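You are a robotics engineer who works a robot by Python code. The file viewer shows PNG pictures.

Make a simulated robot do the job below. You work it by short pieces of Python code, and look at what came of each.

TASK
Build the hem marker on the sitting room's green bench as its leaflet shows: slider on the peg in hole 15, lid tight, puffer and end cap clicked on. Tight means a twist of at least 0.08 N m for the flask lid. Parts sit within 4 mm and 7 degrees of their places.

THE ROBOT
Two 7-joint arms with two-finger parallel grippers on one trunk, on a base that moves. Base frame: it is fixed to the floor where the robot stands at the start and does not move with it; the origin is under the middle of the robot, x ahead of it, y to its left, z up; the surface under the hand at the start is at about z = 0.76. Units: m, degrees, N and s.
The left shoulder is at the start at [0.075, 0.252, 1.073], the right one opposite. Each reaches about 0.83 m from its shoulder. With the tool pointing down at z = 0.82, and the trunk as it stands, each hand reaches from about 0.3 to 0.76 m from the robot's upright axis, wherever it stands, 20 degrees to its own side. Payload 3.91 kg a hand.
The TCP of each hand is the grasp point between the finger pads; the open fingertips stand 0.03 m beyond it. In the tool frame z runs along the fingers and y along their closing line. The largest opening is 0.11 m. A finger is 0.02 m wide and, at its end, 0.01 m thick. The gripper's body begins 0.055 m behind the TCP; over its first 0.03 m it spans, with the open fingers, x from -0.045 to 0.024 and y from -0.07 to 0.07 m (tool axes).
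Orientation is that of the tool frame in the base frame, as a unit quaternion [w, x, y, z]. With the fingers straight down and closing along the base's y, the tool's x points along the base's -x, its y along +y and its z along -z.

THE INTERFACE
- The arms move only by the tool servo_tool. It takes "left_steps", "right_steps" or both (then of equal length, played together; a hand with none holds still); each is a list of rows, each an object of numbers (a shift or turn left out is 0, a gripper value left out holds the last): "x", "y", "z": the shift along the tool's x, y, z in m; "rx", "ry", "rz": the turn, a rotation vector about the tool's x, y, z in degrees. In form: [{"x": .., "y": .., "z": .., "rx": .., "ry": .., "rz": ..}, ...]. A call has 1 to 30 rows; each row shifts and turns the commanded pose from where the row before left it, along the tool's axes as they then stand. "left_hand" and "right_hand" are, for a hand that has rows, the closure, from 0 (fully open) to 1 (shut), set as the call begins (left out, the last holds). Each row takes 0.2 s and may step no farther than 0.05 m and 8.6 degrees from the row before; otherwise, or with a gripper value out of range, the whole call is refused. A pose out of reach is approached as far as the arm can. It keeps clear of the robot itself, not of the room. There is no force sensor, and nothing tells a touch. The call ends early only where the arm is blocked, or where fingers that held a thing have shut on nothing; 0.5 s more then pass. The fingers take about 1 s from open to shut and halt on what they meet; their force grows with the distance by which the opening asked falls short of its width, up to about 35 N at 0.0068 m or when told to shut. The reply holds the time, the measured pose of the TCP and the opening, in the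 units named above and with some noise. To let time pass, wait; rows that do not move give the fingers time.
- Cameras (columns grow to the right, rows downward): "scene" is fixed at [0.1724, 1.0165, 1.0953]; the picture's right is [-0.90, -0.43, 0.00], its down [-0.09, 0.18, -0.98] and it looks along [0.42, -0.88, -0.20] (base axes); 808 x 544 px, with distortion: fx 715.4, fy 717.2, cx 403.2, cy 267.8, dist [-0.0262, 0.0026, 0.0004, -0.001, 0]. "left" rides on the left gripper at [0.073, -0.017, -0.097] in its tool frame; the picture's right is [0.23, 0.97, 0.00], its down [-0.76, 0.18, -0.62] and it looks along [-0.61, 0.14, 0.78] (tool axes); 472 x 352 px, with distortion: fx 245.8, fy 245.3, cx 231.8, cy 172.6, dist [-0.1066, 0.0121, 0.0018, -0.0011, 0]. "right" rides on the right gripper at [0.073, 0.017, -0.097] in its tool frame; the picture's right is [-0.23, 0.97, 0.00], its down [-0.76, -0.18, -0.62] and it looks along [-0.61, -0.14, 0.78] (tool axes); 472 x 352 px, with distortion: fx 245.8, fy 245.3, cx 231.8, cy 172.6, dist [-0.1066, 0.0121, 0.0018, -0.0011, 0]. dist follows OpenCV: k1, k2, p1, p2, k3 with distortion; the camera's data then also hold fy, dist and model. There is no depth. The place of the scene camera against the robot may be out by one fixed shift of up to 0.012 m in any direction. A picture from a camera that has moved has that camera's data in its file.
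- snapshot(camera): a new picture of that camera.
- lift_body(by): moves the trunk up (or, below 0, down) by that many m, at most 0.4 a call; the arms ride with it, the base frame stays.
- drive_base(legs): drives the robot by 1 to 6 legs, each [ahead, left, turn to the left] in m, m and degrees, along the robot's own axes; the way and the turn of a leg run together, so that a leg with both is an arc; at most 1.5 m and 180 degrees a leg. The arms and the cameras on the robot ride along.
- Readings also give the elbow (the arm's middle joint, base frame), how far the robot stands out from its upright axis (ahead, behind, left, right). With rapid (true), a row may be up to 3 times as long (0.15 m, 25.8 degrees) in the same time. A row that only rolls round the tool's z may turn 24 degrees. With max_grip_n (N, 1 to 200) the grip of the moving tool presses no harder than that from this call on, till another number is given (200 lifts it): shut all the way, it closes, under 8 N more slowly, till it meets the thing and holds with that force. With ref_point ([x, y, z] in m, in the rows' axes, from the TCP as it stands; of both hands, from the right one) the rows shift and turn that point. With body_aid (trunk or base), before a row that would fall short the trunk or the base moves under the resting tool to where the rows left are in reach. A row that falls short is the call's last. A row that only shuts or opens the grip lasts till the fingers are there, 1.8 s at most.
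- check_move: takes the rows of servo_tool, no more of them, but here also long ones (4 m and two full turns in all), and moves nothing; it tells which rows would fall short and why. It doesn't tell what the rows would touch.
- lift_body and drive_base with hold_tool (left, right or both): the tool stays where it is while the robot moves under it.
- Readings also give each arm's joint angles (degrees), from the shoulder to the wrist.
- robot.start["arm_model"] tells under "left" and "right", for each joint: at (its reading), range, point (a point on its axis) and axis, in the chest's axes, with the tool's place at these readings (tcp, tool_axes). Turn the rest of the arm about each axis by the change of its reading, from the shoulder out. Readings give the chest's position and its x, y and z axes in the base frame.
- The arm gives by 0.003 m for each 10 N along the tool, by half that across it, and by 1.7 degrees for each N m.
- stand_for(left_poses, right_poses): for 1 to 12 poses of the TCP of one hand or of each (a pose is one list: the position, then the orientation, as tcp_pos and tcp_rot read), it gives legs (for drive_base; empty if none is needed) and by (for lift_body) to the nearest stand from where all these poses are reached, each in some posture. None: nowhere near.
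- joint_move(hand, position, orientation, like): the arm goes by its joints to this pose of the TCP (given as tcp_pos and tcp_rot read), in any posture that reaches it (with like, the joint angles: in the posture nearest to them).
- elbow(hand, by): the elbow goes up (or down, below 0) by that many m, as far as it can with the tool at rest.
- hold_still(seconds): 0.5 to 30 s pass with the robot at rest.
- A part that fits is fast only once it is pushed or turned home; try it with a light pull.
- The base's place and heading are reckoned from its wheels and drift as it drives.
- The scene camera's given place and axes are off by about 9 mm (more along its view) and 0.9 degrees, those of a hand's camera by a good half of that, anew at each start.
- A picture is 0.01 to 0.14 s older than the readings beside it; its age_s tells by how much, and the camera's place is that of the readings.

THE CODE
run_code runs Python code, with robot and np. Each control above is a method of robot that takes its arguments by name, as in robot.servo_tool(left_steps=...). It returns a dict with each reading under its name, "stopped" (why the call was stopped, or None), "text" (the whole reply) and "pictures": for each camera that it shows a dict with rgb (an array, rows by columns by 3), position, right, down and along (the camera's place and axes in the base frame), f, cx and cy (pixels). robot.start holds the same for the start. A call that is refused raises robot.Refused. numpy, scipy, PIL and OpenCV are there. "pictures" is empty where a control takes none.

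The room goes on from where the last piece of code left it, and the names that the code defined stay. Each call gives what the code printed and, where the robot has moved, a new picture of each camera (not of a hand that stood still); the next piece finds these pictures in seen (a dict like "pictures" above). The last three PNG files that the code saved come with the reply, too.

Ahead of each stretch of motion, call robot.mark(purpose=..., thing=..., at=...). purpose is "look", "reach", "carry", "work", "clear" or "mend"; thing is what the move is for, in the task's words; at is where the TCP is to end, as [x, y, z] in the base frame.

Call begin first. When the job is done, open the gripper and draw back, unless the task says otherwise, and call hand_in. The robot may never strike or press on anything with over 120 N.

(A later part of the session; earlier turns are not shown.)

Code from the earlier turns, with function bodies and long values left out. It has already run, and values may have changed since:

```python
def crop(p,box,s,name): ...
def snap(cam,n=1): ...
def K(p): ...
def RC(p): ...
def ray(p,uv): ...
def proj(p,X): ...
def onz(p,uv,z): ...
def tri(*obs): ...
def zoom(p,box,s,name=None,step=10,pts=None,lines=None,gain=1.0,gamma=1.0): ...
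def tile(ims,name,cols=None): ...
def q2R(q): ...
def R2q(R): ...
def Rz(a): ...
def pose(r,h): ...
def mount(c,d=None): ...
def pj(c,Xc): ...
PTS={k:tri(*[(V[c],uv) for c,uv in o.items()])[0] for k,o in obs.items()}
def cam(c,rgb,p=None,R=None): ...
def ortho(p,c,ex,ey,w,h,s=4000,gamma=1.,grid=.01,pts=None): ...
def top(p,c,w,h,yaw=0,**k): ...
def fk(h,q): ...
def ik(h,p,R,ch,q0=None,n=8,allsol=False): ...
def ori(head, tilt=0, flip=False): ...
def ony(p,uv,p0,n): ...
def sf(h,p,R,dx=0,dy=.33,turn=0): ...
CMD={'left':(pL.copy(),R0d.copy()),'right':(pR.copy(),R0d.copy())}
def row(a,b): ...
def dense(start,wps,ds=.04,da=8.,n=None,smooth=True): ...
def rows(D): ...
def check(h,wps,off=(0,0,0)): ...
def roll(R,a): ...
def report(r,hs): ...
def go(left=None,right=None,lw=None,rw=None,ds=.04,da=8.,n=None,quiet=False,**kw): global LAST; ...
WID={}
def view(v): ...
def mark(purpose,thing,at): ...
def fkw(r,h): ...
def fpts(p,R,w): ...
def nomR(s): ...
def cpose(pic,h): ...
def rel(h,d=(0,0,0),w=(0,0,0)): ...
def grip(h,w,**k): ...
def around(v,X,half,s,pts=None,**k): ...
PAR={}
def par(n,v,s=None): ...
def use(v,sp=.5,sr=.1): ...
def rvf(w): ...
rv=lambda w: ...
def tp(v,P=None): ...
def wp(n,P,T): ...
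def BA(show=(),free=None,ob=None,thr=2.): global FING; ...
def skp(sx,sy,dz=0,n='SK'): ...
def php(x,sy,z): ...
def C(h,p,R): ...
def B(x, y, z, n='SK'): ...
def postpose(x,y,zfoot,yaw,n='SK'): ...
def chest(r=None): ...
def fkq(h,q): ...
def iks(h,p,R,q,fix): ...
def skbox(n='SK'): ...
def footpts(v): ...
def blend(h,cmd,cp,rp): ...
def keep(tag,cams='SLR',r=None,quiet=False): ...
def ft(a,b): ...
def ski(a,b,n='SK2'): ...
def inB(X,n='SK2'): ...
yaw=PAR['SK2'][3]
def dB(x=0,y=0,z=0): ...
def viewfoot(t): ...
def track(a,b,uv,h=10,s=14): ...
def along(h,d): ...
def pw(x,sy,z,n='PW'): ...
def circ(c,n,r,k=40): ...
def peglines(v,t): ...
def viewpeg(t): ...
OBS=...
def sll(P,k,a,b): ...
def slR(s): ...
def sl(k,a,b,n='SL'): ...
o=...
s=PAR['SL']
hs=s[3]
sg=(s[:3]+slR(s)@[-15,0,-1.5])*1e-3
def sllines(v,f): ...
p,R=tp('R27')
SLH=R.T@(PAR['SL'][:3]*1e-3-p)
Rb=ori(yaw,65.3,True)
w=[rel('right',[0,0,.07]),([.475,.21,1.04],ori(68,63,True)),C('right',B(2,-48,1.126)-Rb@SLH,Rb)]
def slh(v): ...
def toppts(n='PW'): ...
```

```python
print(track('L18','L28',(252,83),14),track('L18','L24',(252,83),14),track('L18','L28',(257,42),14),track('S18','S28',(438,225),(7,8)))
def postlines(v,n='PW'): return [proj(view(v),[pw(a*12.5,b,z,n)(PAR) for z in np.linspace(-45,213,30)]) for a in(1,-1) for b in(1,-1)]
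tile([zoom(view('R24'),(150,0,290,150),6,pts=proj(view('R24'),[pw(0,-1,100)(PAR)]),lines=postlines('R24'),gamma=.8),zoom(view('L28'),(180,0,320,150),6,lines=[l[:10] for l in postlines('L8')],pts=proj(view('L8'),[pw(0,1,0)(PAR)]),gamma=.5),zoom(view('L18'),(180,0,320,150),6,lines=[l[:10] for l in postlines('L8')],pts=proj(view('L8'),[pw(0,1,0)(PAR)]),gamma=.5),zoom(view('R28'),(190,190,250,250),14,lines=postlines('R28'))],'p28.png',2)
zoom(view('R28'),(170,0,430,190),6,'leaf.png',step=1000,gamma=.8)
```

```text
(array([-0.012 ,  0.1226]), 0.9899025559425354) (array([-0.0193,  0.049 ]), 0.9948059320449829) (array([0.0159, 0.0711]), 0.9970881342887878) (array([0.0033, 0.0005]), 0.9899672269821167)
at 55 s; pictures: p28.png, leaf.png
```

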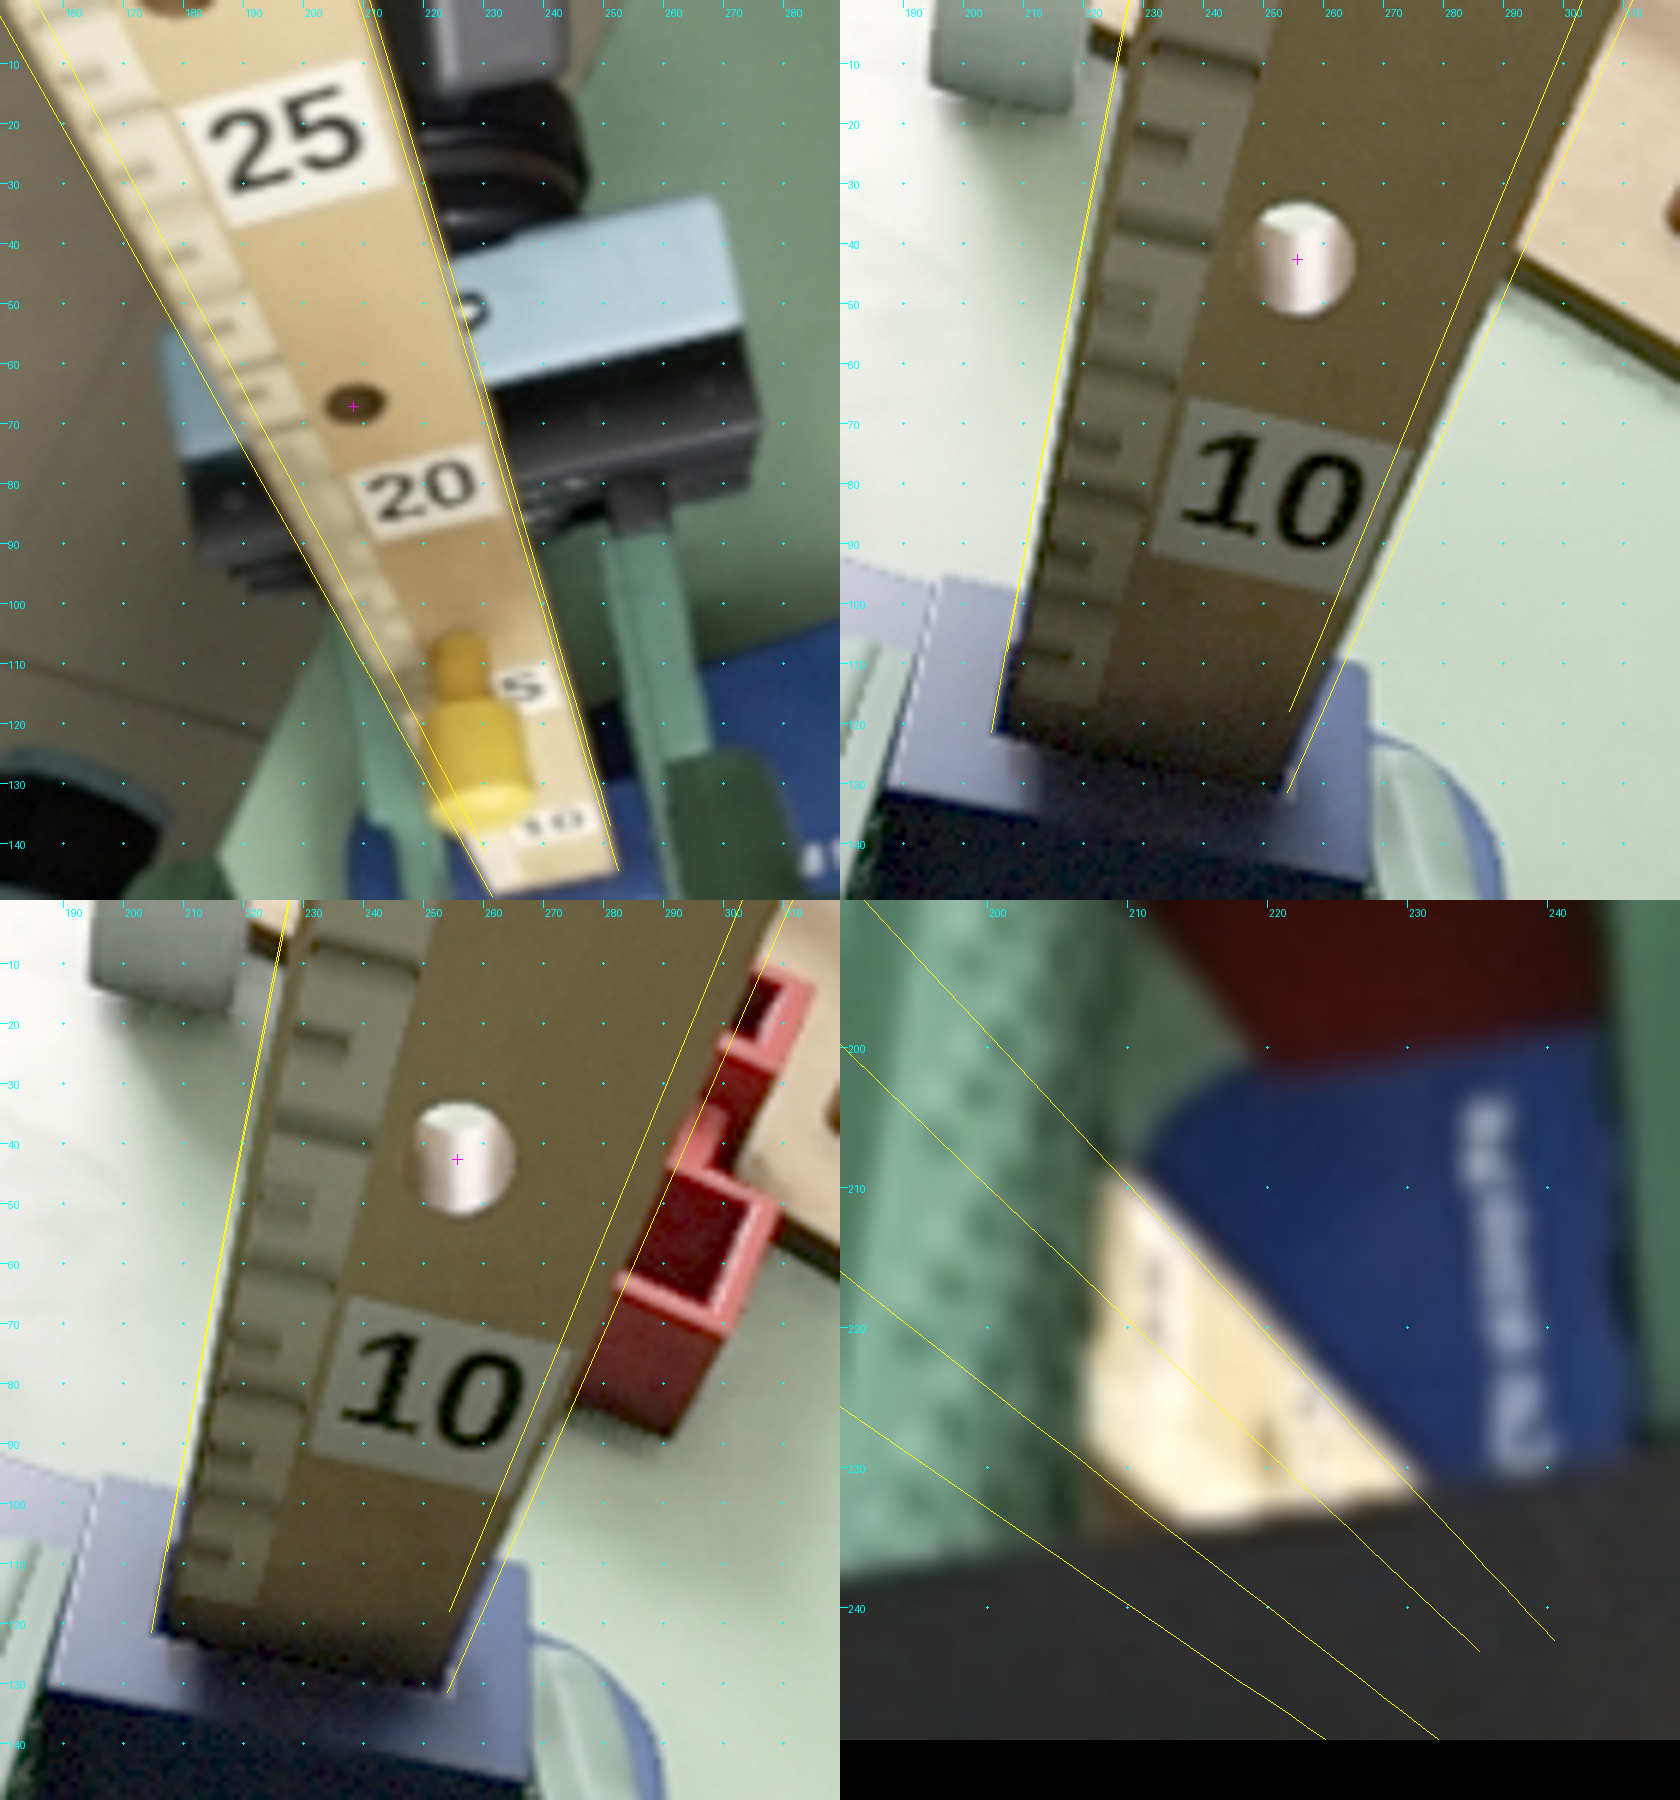

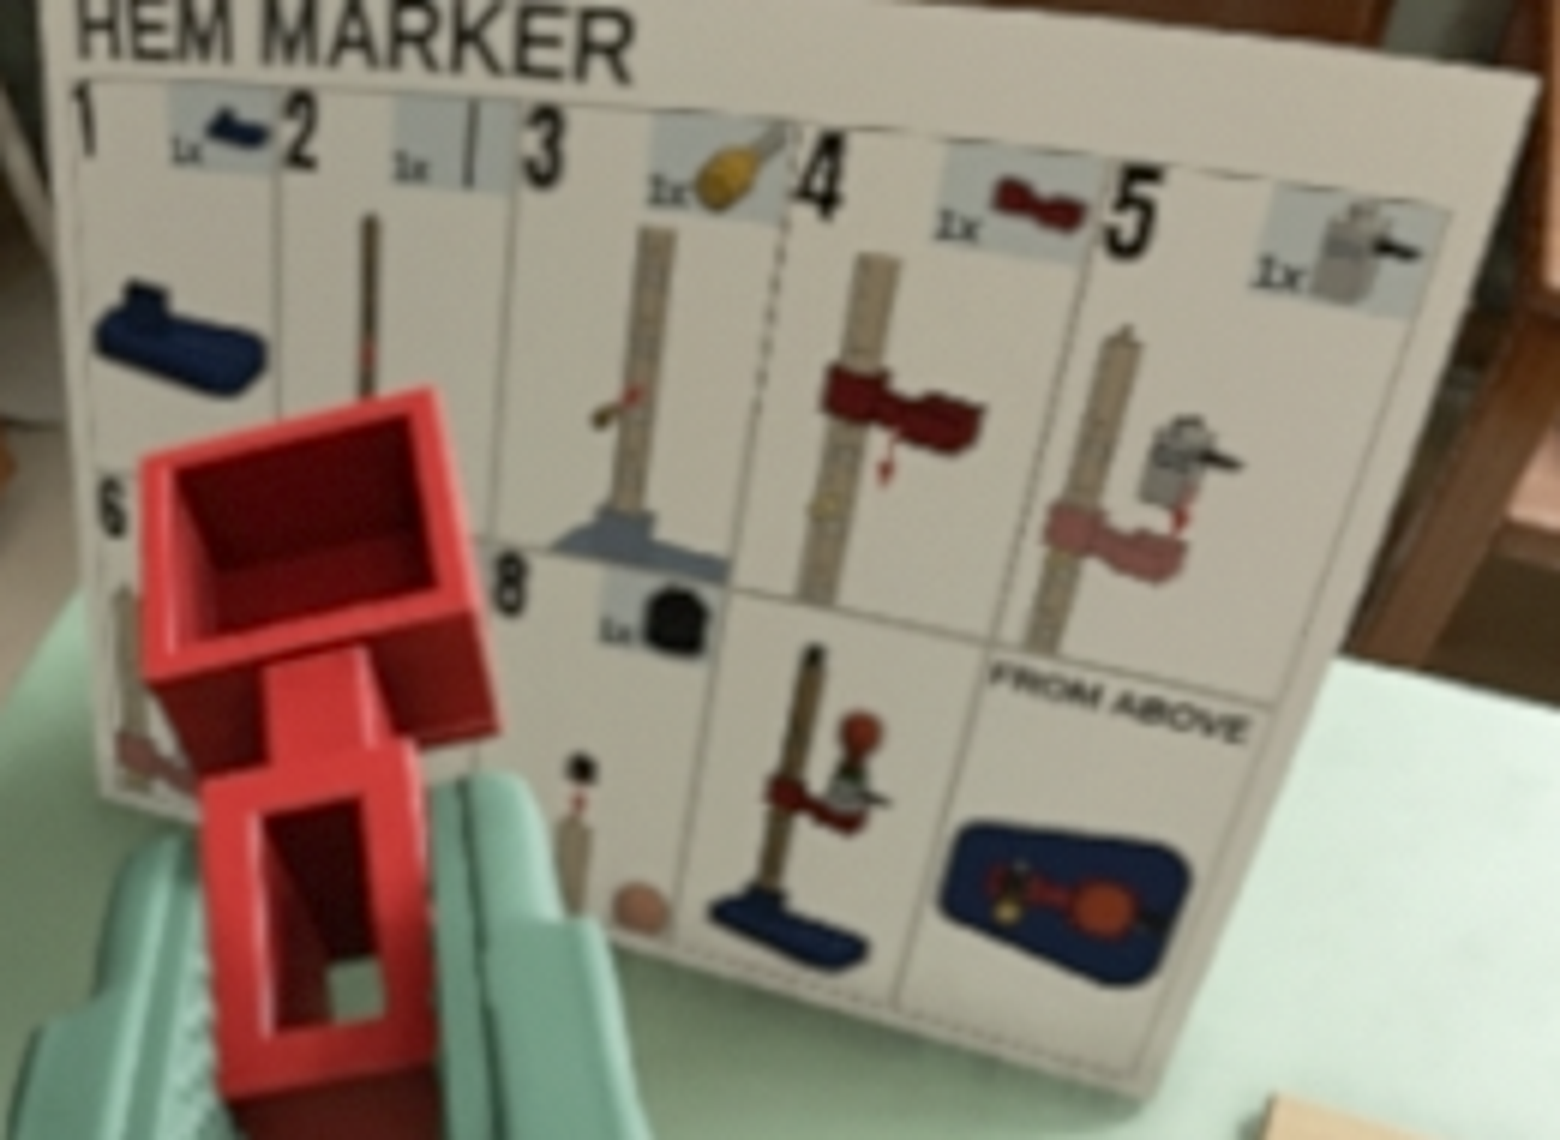

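```python
PAR['SD'][2]=31.3
ptop=pw(0,0,213)(PAR);cur=slh('R28')('sb',0,0)+dB(-1.1,0,0);print(ptop,cur)
d=ptop+[0,0,.0135]-cur
go(right=[rel('right',d*[.8,.8,.3]),rel('right',d)],ds=.015)
keep('29')
def viewsl(t):
    print('sleeve bottom - post top',Rz(yaw).T@(slh('R'+t)('sb',0,0)-ptop)*1e3)
    tile([around('S'+t,B(0,0,1.083),(36,36),11,toppts(),lines=sllines('S'+t,slh('R'+t)),gamma=.6),zoom(view('R'+t),(195,150,265,240),11,lines=postlines('R'+t)[2:]+sllines('R'+t,slh('R'+t))[-1:],gamma=.7)],'sl%s.png'%t)
viewsl('29')
```

```text
[0.4481 0.3648 1.0719] [0.4707 0.3231 1.0936]
right t 56.2 pos [0.4345 0.3581 1.1152] err mm [-2.6  0.2 -2.6] deg [-0.17 -0.22  0.08] w 0.021 q [134.0, 14.7, -75.1, 128.4, -134.6, 90.6, 83.2]
  stopped None chest [0.0578, 0.2992, 1.0828] base [0.0019, 0.2983, 0.1]
L29 est [0.4388 0.383  0.8066] cam-est [-0.2 -0.   0.6] [-0.11 -0.12 -0.19] read-est [ 0.6 -1.1 -0.3] fk-cmd [ 0.  -0.2 -1.1]
R29 est [0.4355 0.3584 1.1158] cam-est [-2.2  1.  -0.8] [-0.06 -0.25  0.21] read-est [-1.  -0.3 -0.6] fk-cmd [-1.   0.8 -2.2]
sleeve bottom - post top [ 1.0275  0.7452 14.1642]
at 56 s; pictures: scene, right, sl29.png
```

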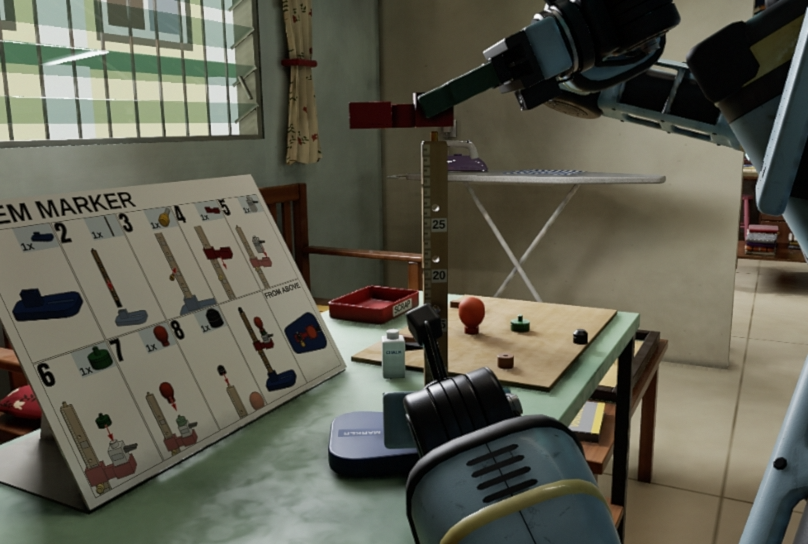

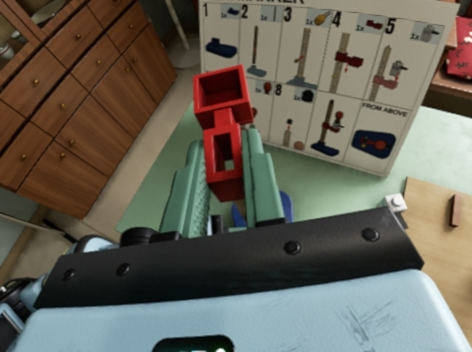

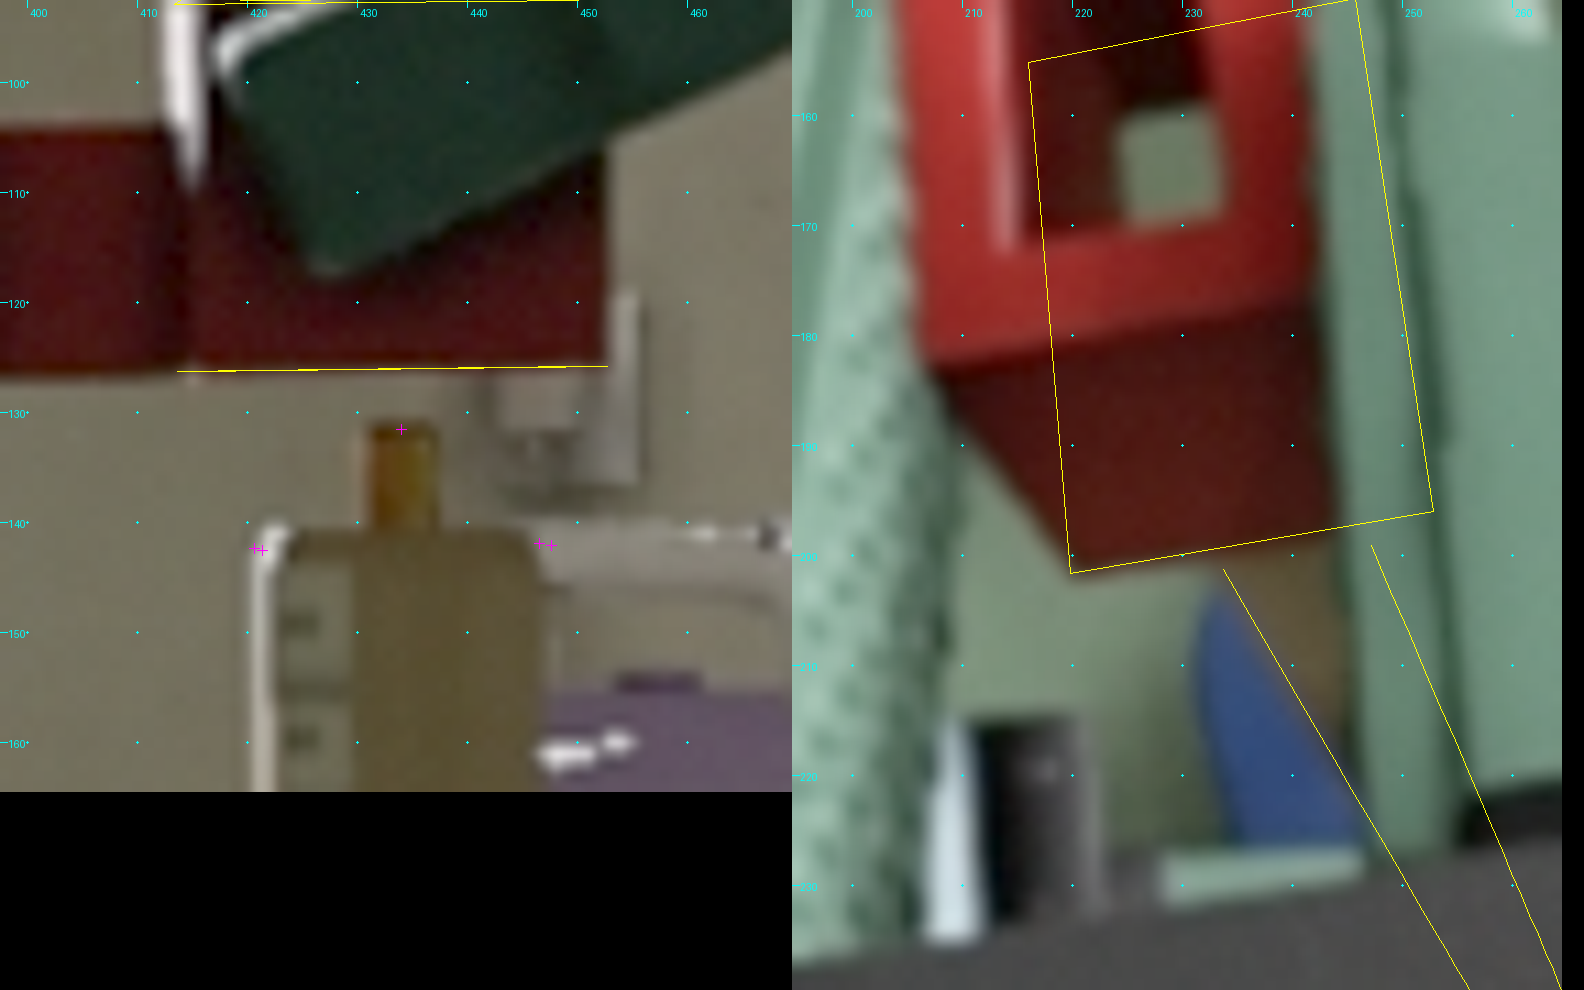

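```python
go(right=[rel('right',dB(-.7,-.1,-12.5))],ds=.005)
keep('30');viewsl('30')
```

```text
right t 57.1 pos [0.4341 0.3568 1.1028] err mm [-2.5 -0.7 -2.5] deg [-0.07 -0.09  0.31] w 0.021 q [132.7, 14.8, -76.4, 129.6, -136.6, 90.7, 84.1]
  stopped None chest [0.0579, 0.2992, 1.0828] base [0.0019, 0.2984, 0.1]
L30 est [0.4388 0.383  0.8066] cam-est [-0.2 -0.   0.6] [-0.12 -0.12 -0.2 ] read-est [ 0.6 -1.1 -0.3] fk-cmd [-0.3  0.1 -0.8]
R30 est [0.435  0.358  1.1033] cam-est [-0.8  0.4 -2.4] [-0.07 -0.19  0.2 ] read-est [-0.9 -1.2 -0.5] fk-cmd [-1.5  0.8 -2.4]
sleeve bottom - post top [ 0.5558 -0.0221  1.1435]
at 57 s; pictures: scene, right, sl30.png
```

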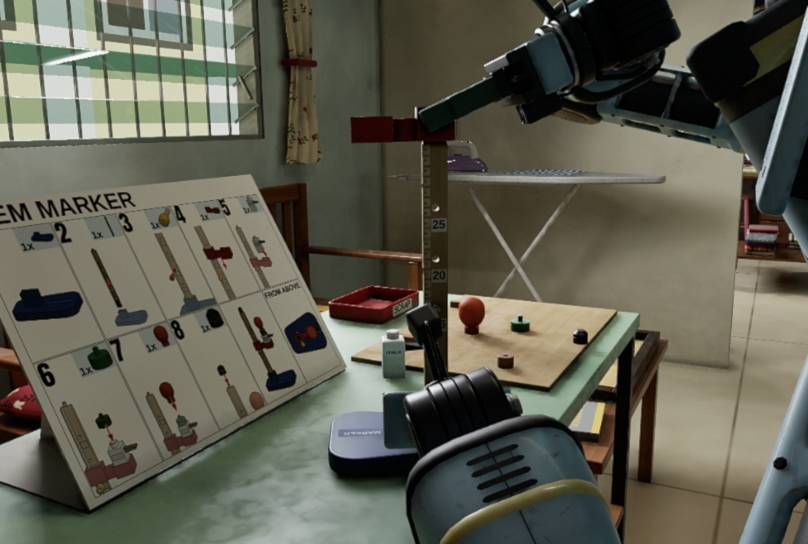

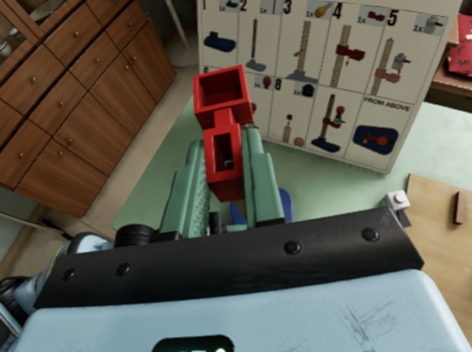

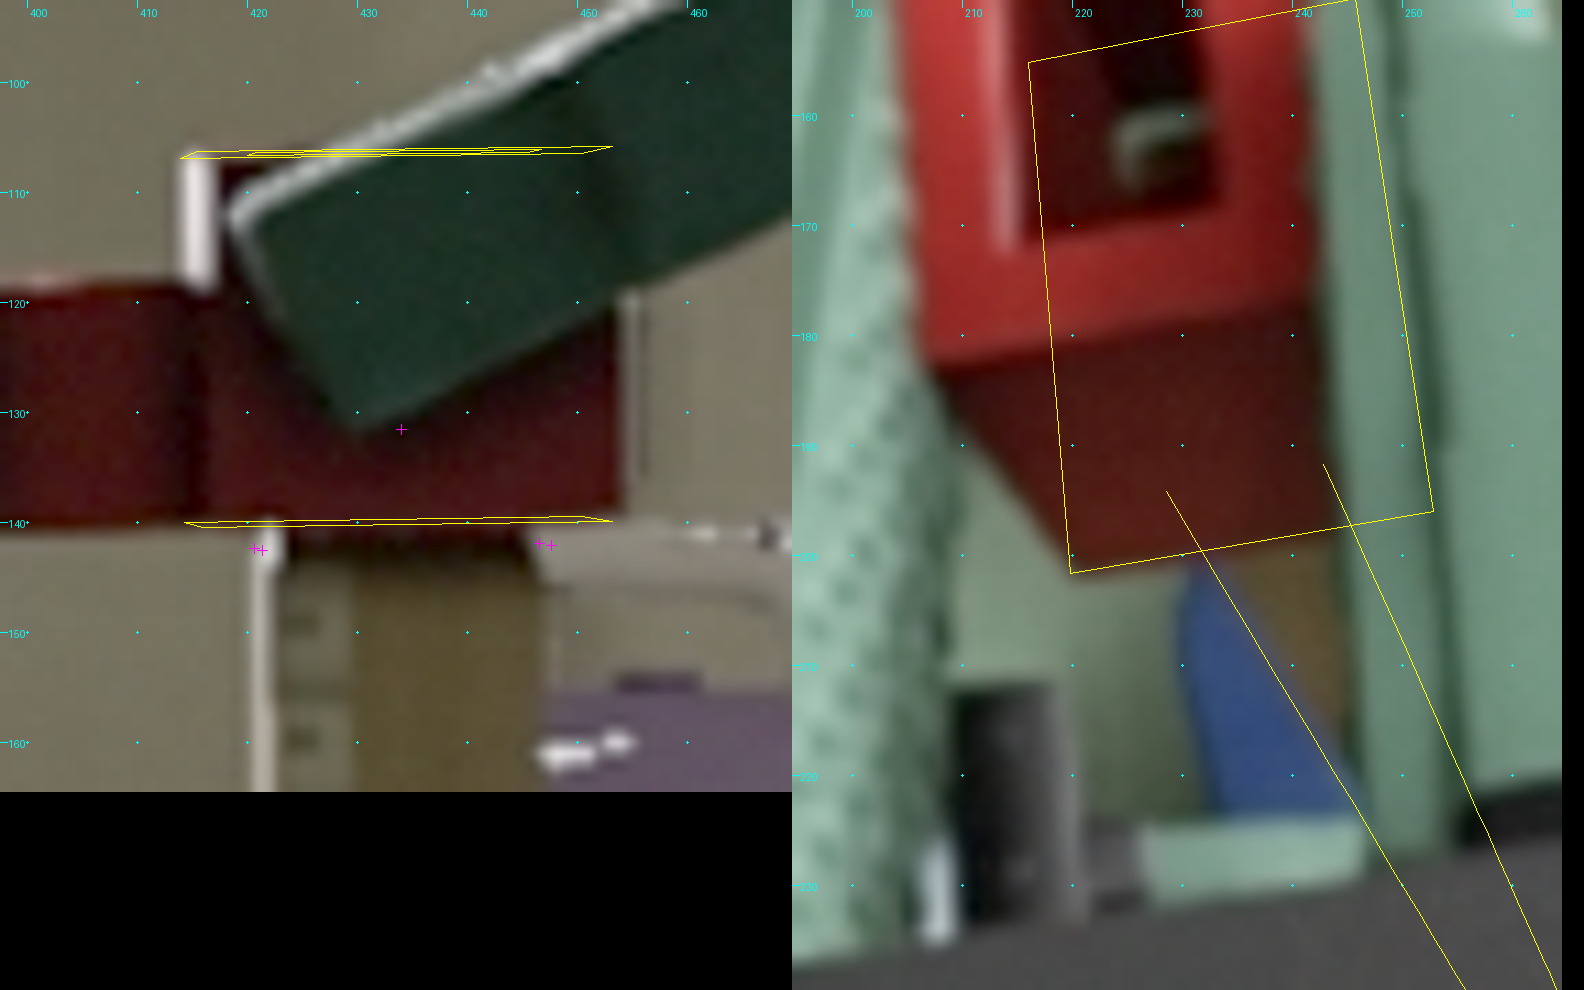

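```python
go(right=[rel('right',dB(0,-.4,-12))],ds=.004)
keep('31','SR')
d,sc=track('S30','S31',(354,128),(10,17),20);print(d,sc,track('R30','R31',(222,95),(18,14)),track('S30','S31',(438,225),(7,8)))
check('right',[rel('right',dB(0,.5,-148))])
if d[1]>11:
    go(right=[rel('right',dB(0,.5,-141))],ds=.014)
    keep('32')
    print(track('R30','R32',(222,95),(18,14)),track('S30','S32',(438,225),(7,8)),slh('R32')('sb',0,0))
    around('S32',B(20,0,.93),(85,55),8,lines=sllines('S32',slh('R32')),gamma=.6,name='s32.png')
```

```text
right t 58.4 pos [0.435  0.3565 1.0917] err mm [-1.8 -0.6 -1.6] deg [-0.07 -0.09  0.31] w 0.021 q [131.5, 14.8, -77.7, 130.4, -138.4, 90.7, 84.8]
  stopped None chest [0.0578, 0.2992, 1.0828] base [0.0019, 0.2983, 0.1]
R31 est [0.4352 0.3576 1.0913] cam-est [-2.5 -0.7 -1.6] [-0.08 -0.28  0.23] read-est [-0.2 -1.1  0.4] fk-cmd [-2.2  1.3 -2.4]
[ 0.4441 12.5844] 0.9772966504096985 (array([-0.1066, -0.0039]), 0.9984102249145508) (array([0.371 , 0.0008]), 0.9336116909980774)
every row is in reach
right t 60.9 pos [0.4349 0.3585 0.951 ] err mm [-1.6  0.9 -1.3] deg [-0.17 -0.22  0.08] w 0.021 q [118.7, 14.7, -96.8, 132.6, -162.6, 88.0, 92.9]
  stopped None chest [0.0589, 0.2977, 1.084] base [0.0019, 0.2983, 0.1]
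L32 est [0.4388 0.383  0.8066] cam-est [-0.2 -0.   0.6] [-0.12 -0.12 -0.2 ] read-est [ 0.6 -1.1 -0.3] fk-cmd [ 1.  -1.8 -0.8]
R32 est [0.4349 0.3581 0.9503] cam-est [-0.8  0.1 -0.3] [-0.01 -0.33  0.21] read-est [-0.   0.4  0.7] fk-cmd [ 0.6 -0.1 -1. ]
(array([10.7949, -2.446 ]), 0.3611404001712799) (array([-0.9099, -0.0762]), 0.975459098815918) [0.4489 0.3656 0.9212]
at 61 s; pictures: scene, right, s32.png
```

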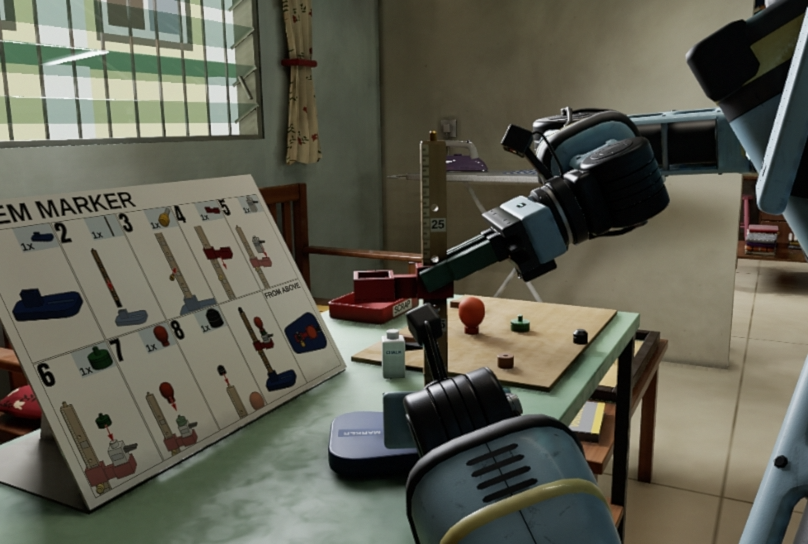

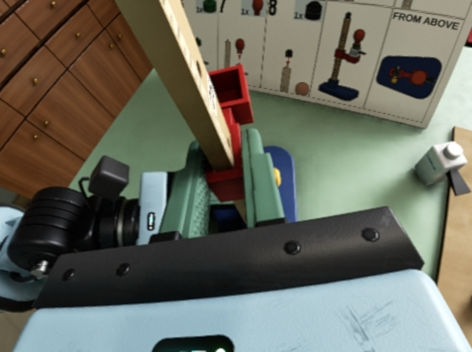

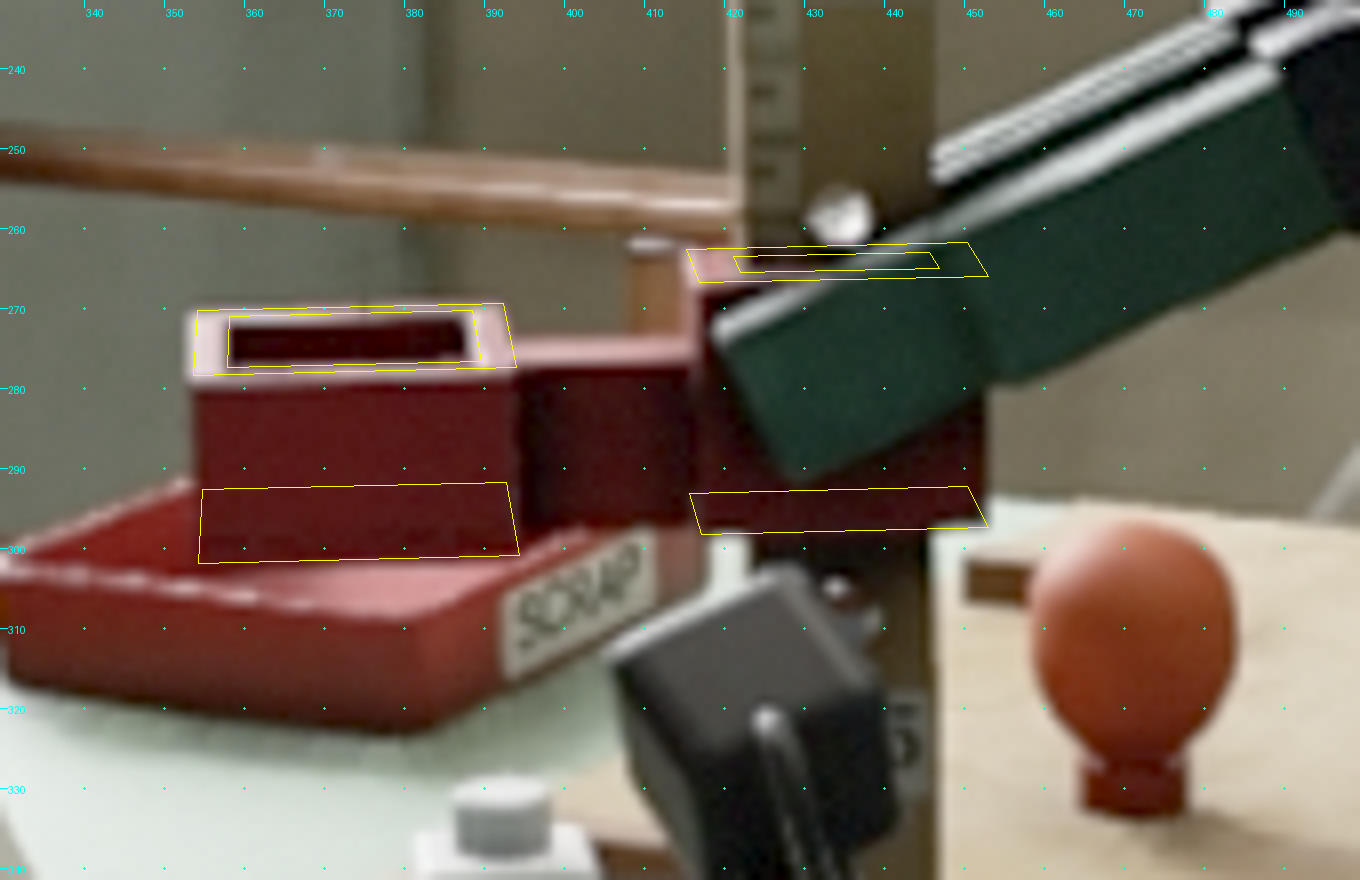

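```python
go(right=[rel('right',dB(-.4,0,-10))],ds=.004)
keep('33')
print(track('S32','S33',(373,275),(23,6),20),track('R32','R33',(236,90),(10,18)),track('S30','S33',(438,225),(7,8)),slh('R33')('sb',0,0))
around('S33',B(20,0,.93),(85,55),8,lines=sllines('S33',slh('R33')),gamma=.5,name='s33.png')
# flask model
par('FL',[588,186,811,208]);par('FD',[14,52,10],[2,3,2])
def fl(a,b,c,n='FL'): return lambda P:(P[n][:3]+Rz(P[n][3])@[a*P['FD'][0],b*P['FD'][0],{'t':0,'b':-P['FD'][1],'n':P['FD'][2]}[c]])*1e-3
OBS=[o for o in OBS if o[1]!='flasktop']+[(o[0],fl(0,0,'n'),o[2],o[3]) for o in OBS if o[1]=='flasktop']
use('R26',.8)
OBS+=[('R25',fl(0,0,'n'),(403.2,126.8),.5),('R25',fl(1,-1,'t'),(363.5,128),1),('R25',fl(-1,-1,'t'),(399.5,109.3),1),('R25',fl(-1,1,'t'),(429,141),1),('R25',fl(1,1,'t'),(391.5,160.5),1),('R25',fl(1,1,'b'),(368,187.7),1),
('S',fl(-1,-1,'t'),(381.7,341.3),.6),('S',fl(1,-1,'t'),(404.8,340.3),.6),('S',fl(-1,-1,'b'),(382.7,378.3),.6),('S',fl(1,-1,'b'),(404.7,377.3),.6)]
BA(['FL','FD'])
def fllines(v,f): 
    q=[(1,1),(1,-1),(-1,-1),(-1,1),(1,1)];return [proj(view(v),[f(a,b,k) for a,b in q]) for k in 'tb']+[proj(view(v),circ(f(0,0,'n'),f(0,0,'n')-f(0,0,'t'),.0078))]
f_=lambda a,b,k:fl(a,b,k)(PAR)
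tile([around(v,f_(0,0,'t')-[0,0,.015],(50,55),5,lines=fllines(v,f_),gamma=1.2) for v in ('R25','R26','R32')],'fl.png')
```

```text
right t 61.8 pos [0.436  0.3576 0.9419] err mm [-0.2  0.2 -0.4] deg [ 0.09 -0.48  0.22] w 0.021 q [118.5, 14.7, -98.6, 132.4, -164.2, 87.6, 94.1]
  stopped None chest [0.0586, 0.2976, 1.0838] base [0.0019, 0.2983, 0.1]
L33 est [0.4388 0.383  0.8066] cam-est [-0.2 -0.   0.6] [-0.12 -0.13 -0.19] read-est [ 0.6 -1.1 -0.3] fk-cmd [ 1.5 -1.5 -0.1]
R33 est [0.4346 0.3579 0.9403] cam-est [-0.6  1.4  1.3] [ 0.07 -0.48  0.12] read-est [ 1.4 -0.3  1.6] fk-cmd [ 1.2 -0.9 -0.1]
(array([0.1702, 7.7825]), 0.9367411732673645) (array([ 0.057 , -0.0382]), 0.9865673184394836) (array([-0.9626, -0.2656]), 0.9071674942970276) [0.4492 0.3656 0.9122]
  res 116 L8  (207.6, 106.6) [0.3 1.4]
  res 118 L8  (253.8, 116.2) [0.2 1.4]
cost 78.2 n 201
FL [588.01 183.96 810.67 209.9 ] [0.8  0.82 0.82 0.9 ]
FD [14.48 50.86  9.99] [0.22 0.72 0.55]
at 62 s; pictures: scene, right, s33.png, fl.png
```

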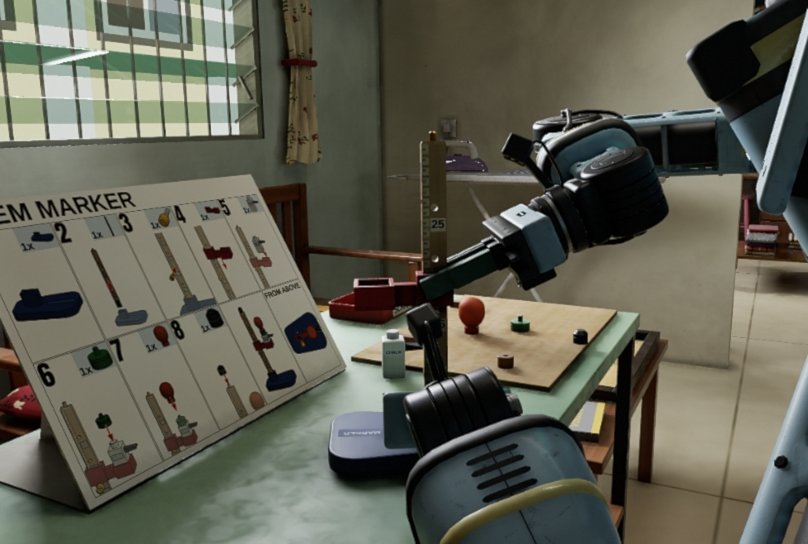

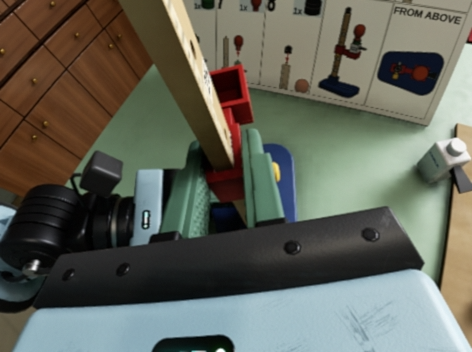

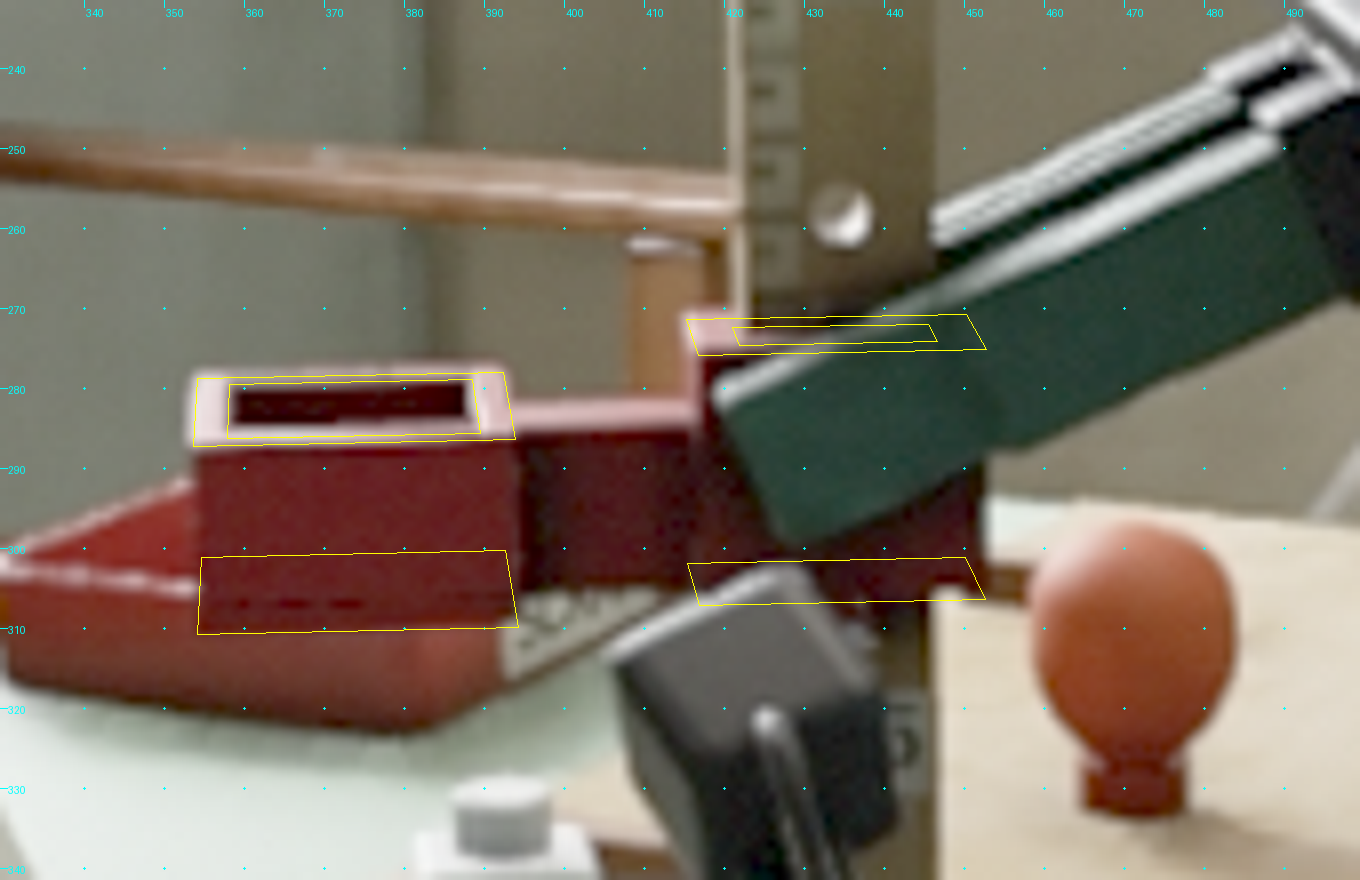

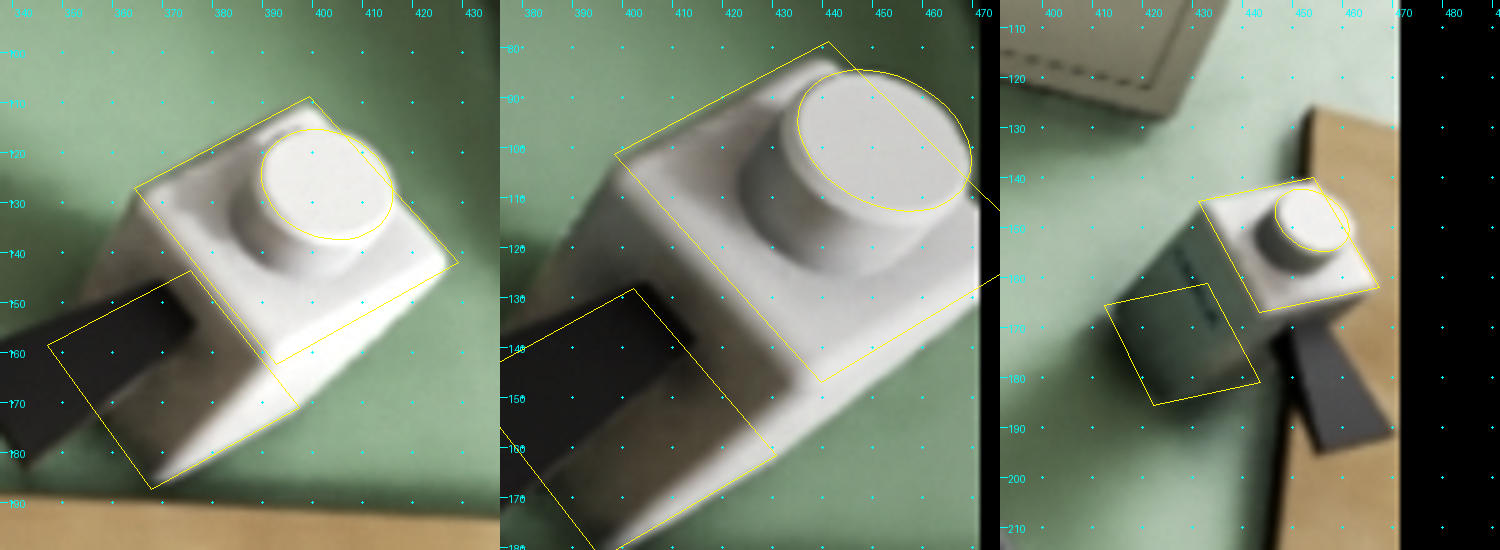

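```python
mark('clear','slider',along('right',-.05)[0])
go(right=[rel('right',dB(0,0,1.5))],rw=.04,quiet=True)
go(right=[along('right',-.05)],ds=.025,quiet=True)
keep('34')
F=PAR['FL'];Rf=ori(F[3],-12);ftop=F[:3]*1e-3;fg=ftop+[0,0,-.017]-Rf[:,2]*.03
mark('reach','flask',fg)
w=[([.44,.26,.965],ori(30,48,True)),([.54,.19,.92],ori(30,24,True)),C('right',fg+[0,0,.04],Rf)]
check('right',w)
go(right=w,rw=.055,ds=.035,da=7)
keep('35')
tile([around('R35',ftop,(50,50),8,lines=fllines('R35',f_),gamma=1.2),zoom(view('S35'),(340,250,470,330),9,gamma=.5,lines=sllines('S33',slh('R33'))[:2])],'f35.png',1)
```

```text
L34 est [0.4388 0.383  0.8066] cam-est [-0.2 -0.   0.6] [-0.12 -0.12 -0.2 ] read-est [ 0.6 -1.1 -0.3] fk-cmd [ 0.  -0.2 -0. ]
R34 est [0.3947 0.3361 0.9627] cam-est [ 0.6 -1.7 -2.7] [-0.17 -0.    0.24] read-est [ 0.4 -0.8 -0.6] fk-cmd [-1.1 -0.6 -2.6]
every row is in reach
right t 65.6 pos [0.5847 0.1835 0.8623] err mm [ 0.9  2.9 -2.6] deg [ 0.11  0.15 -0.04] w 0.0551 q [121.8, 29.7, -94.6, 91.4, -96.3, 75.5, 32.9]
  stopped None chest [0.0572, 0.2981, 1.0847] base [0.0019, 0.2983, 0.1]
L35 est [0.4388 0.383  0.8066] cam-est [-0.2  0.   0.6] [-0.13 -0.12 -0.21] read-est [ 0.6 -1.  -0.3] fk-cmd [-0.4 -0.9  1. ]
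R35 est [0.5822 0.1811 0.8629] cam-est [ 0.3  3.8 -2.2] [0.04 0.13 0.1 ] read-est [ 2.5  2.4 -0.6] fk-cmd [-0.1  1.8 -1.7]
at 66 s; pictures: scene, right, f35.png
```

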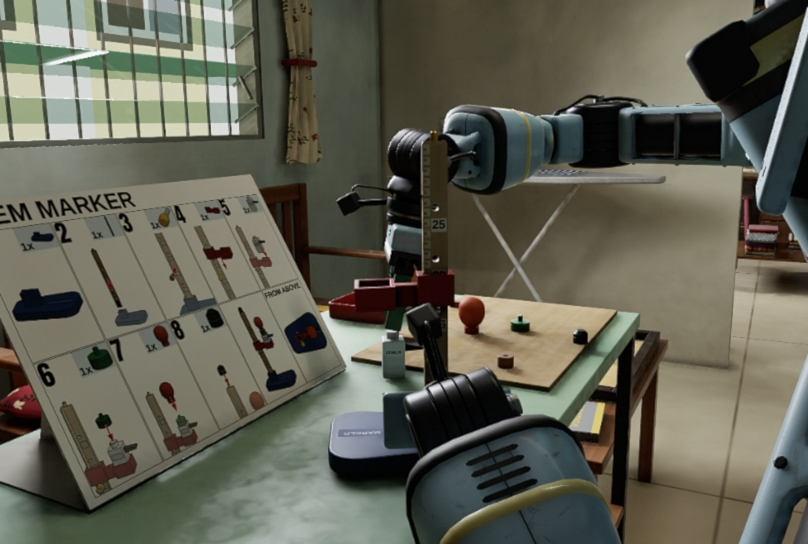

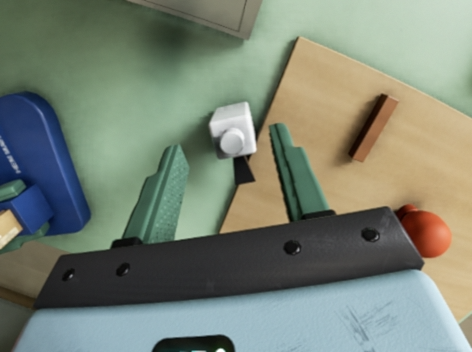

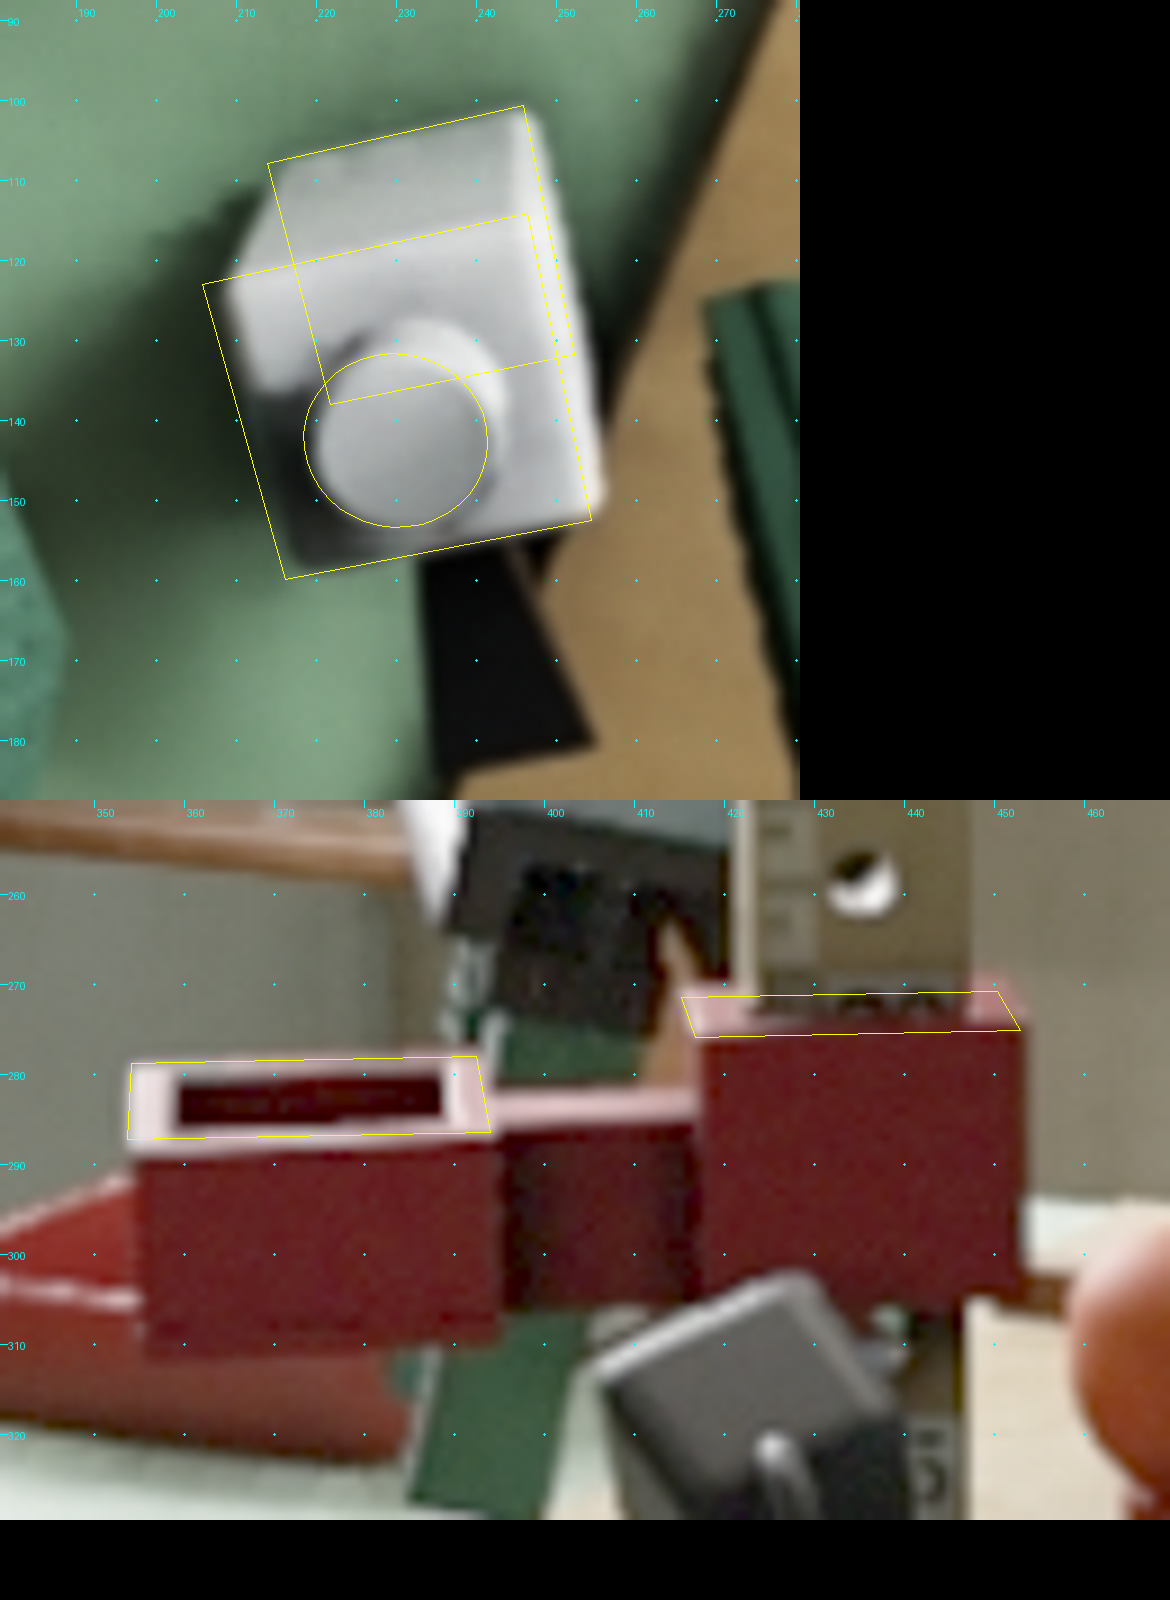

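```python
p,R=tp('R35')
go(right=[rel('right',fg-p+R[:,1]*.0012,[0,0,-.5])],ds=.015)
keep('36','SR')
grip('right',0)
keep('37','SR')
tile([around('R'+t,ftop,(45,45),8,lines=fllines('R'+t,f_),gamma=1.) for t in ('36','37')]+[around('S'+t,ftop-[0,0,.015],(36,36),10,fpts(*tp('R'+t),WID['R'+t]),lines=fllines('S'+t,f_),gamma=.7) for t in ('36','37')],'f37.png',2)
```

```text
right t 66.5 pos [0.5839 0.1783 0.8236] err mm [ 0.5  0.9 -2.2] deg [ 0.06 -0.1   0.45] w 0.0551 q [118.1, 29.9, -96.0, 90.6, -99.6, 72.1, 32.7]
  stopped None chest [0.0574, 0.2982, 1.0847] base [0.0019, 0.2983, 0.1]
R36 est [0.5818 0.1779 0.8238] cam-est [ 1.7  0.7 -2. ] [ 0.   -0.08  0.5 ] read-est [ 2.1  0.4 -0.2] fk-cmd [ 1.4  0.7 -1.6]
right t 67.3 pos [0.5858 0.1781 0.8253] err mm [ 2.4  0.7 -0.5] deg [ 0.09 -0.08  0.09] w 0.029 q [118.2, 29.9, -96.0, 90.7, -99.7, 72.3, 33.3]
  stopped None chest [0.0573, 0.2982, 1.0847] base [0.0019, 0.2983, 0.1]
R37 est [0.5818 0.1779 0.8238] cam-est [ 2.8  1.2 -2.1] [ 0.07 -0.08  0.02] read-est [4.  0.2 1.5] fk-cmd [ 1.3  0.4 -0.8]
at 67 s; pictures: scene, right, f37.png
```

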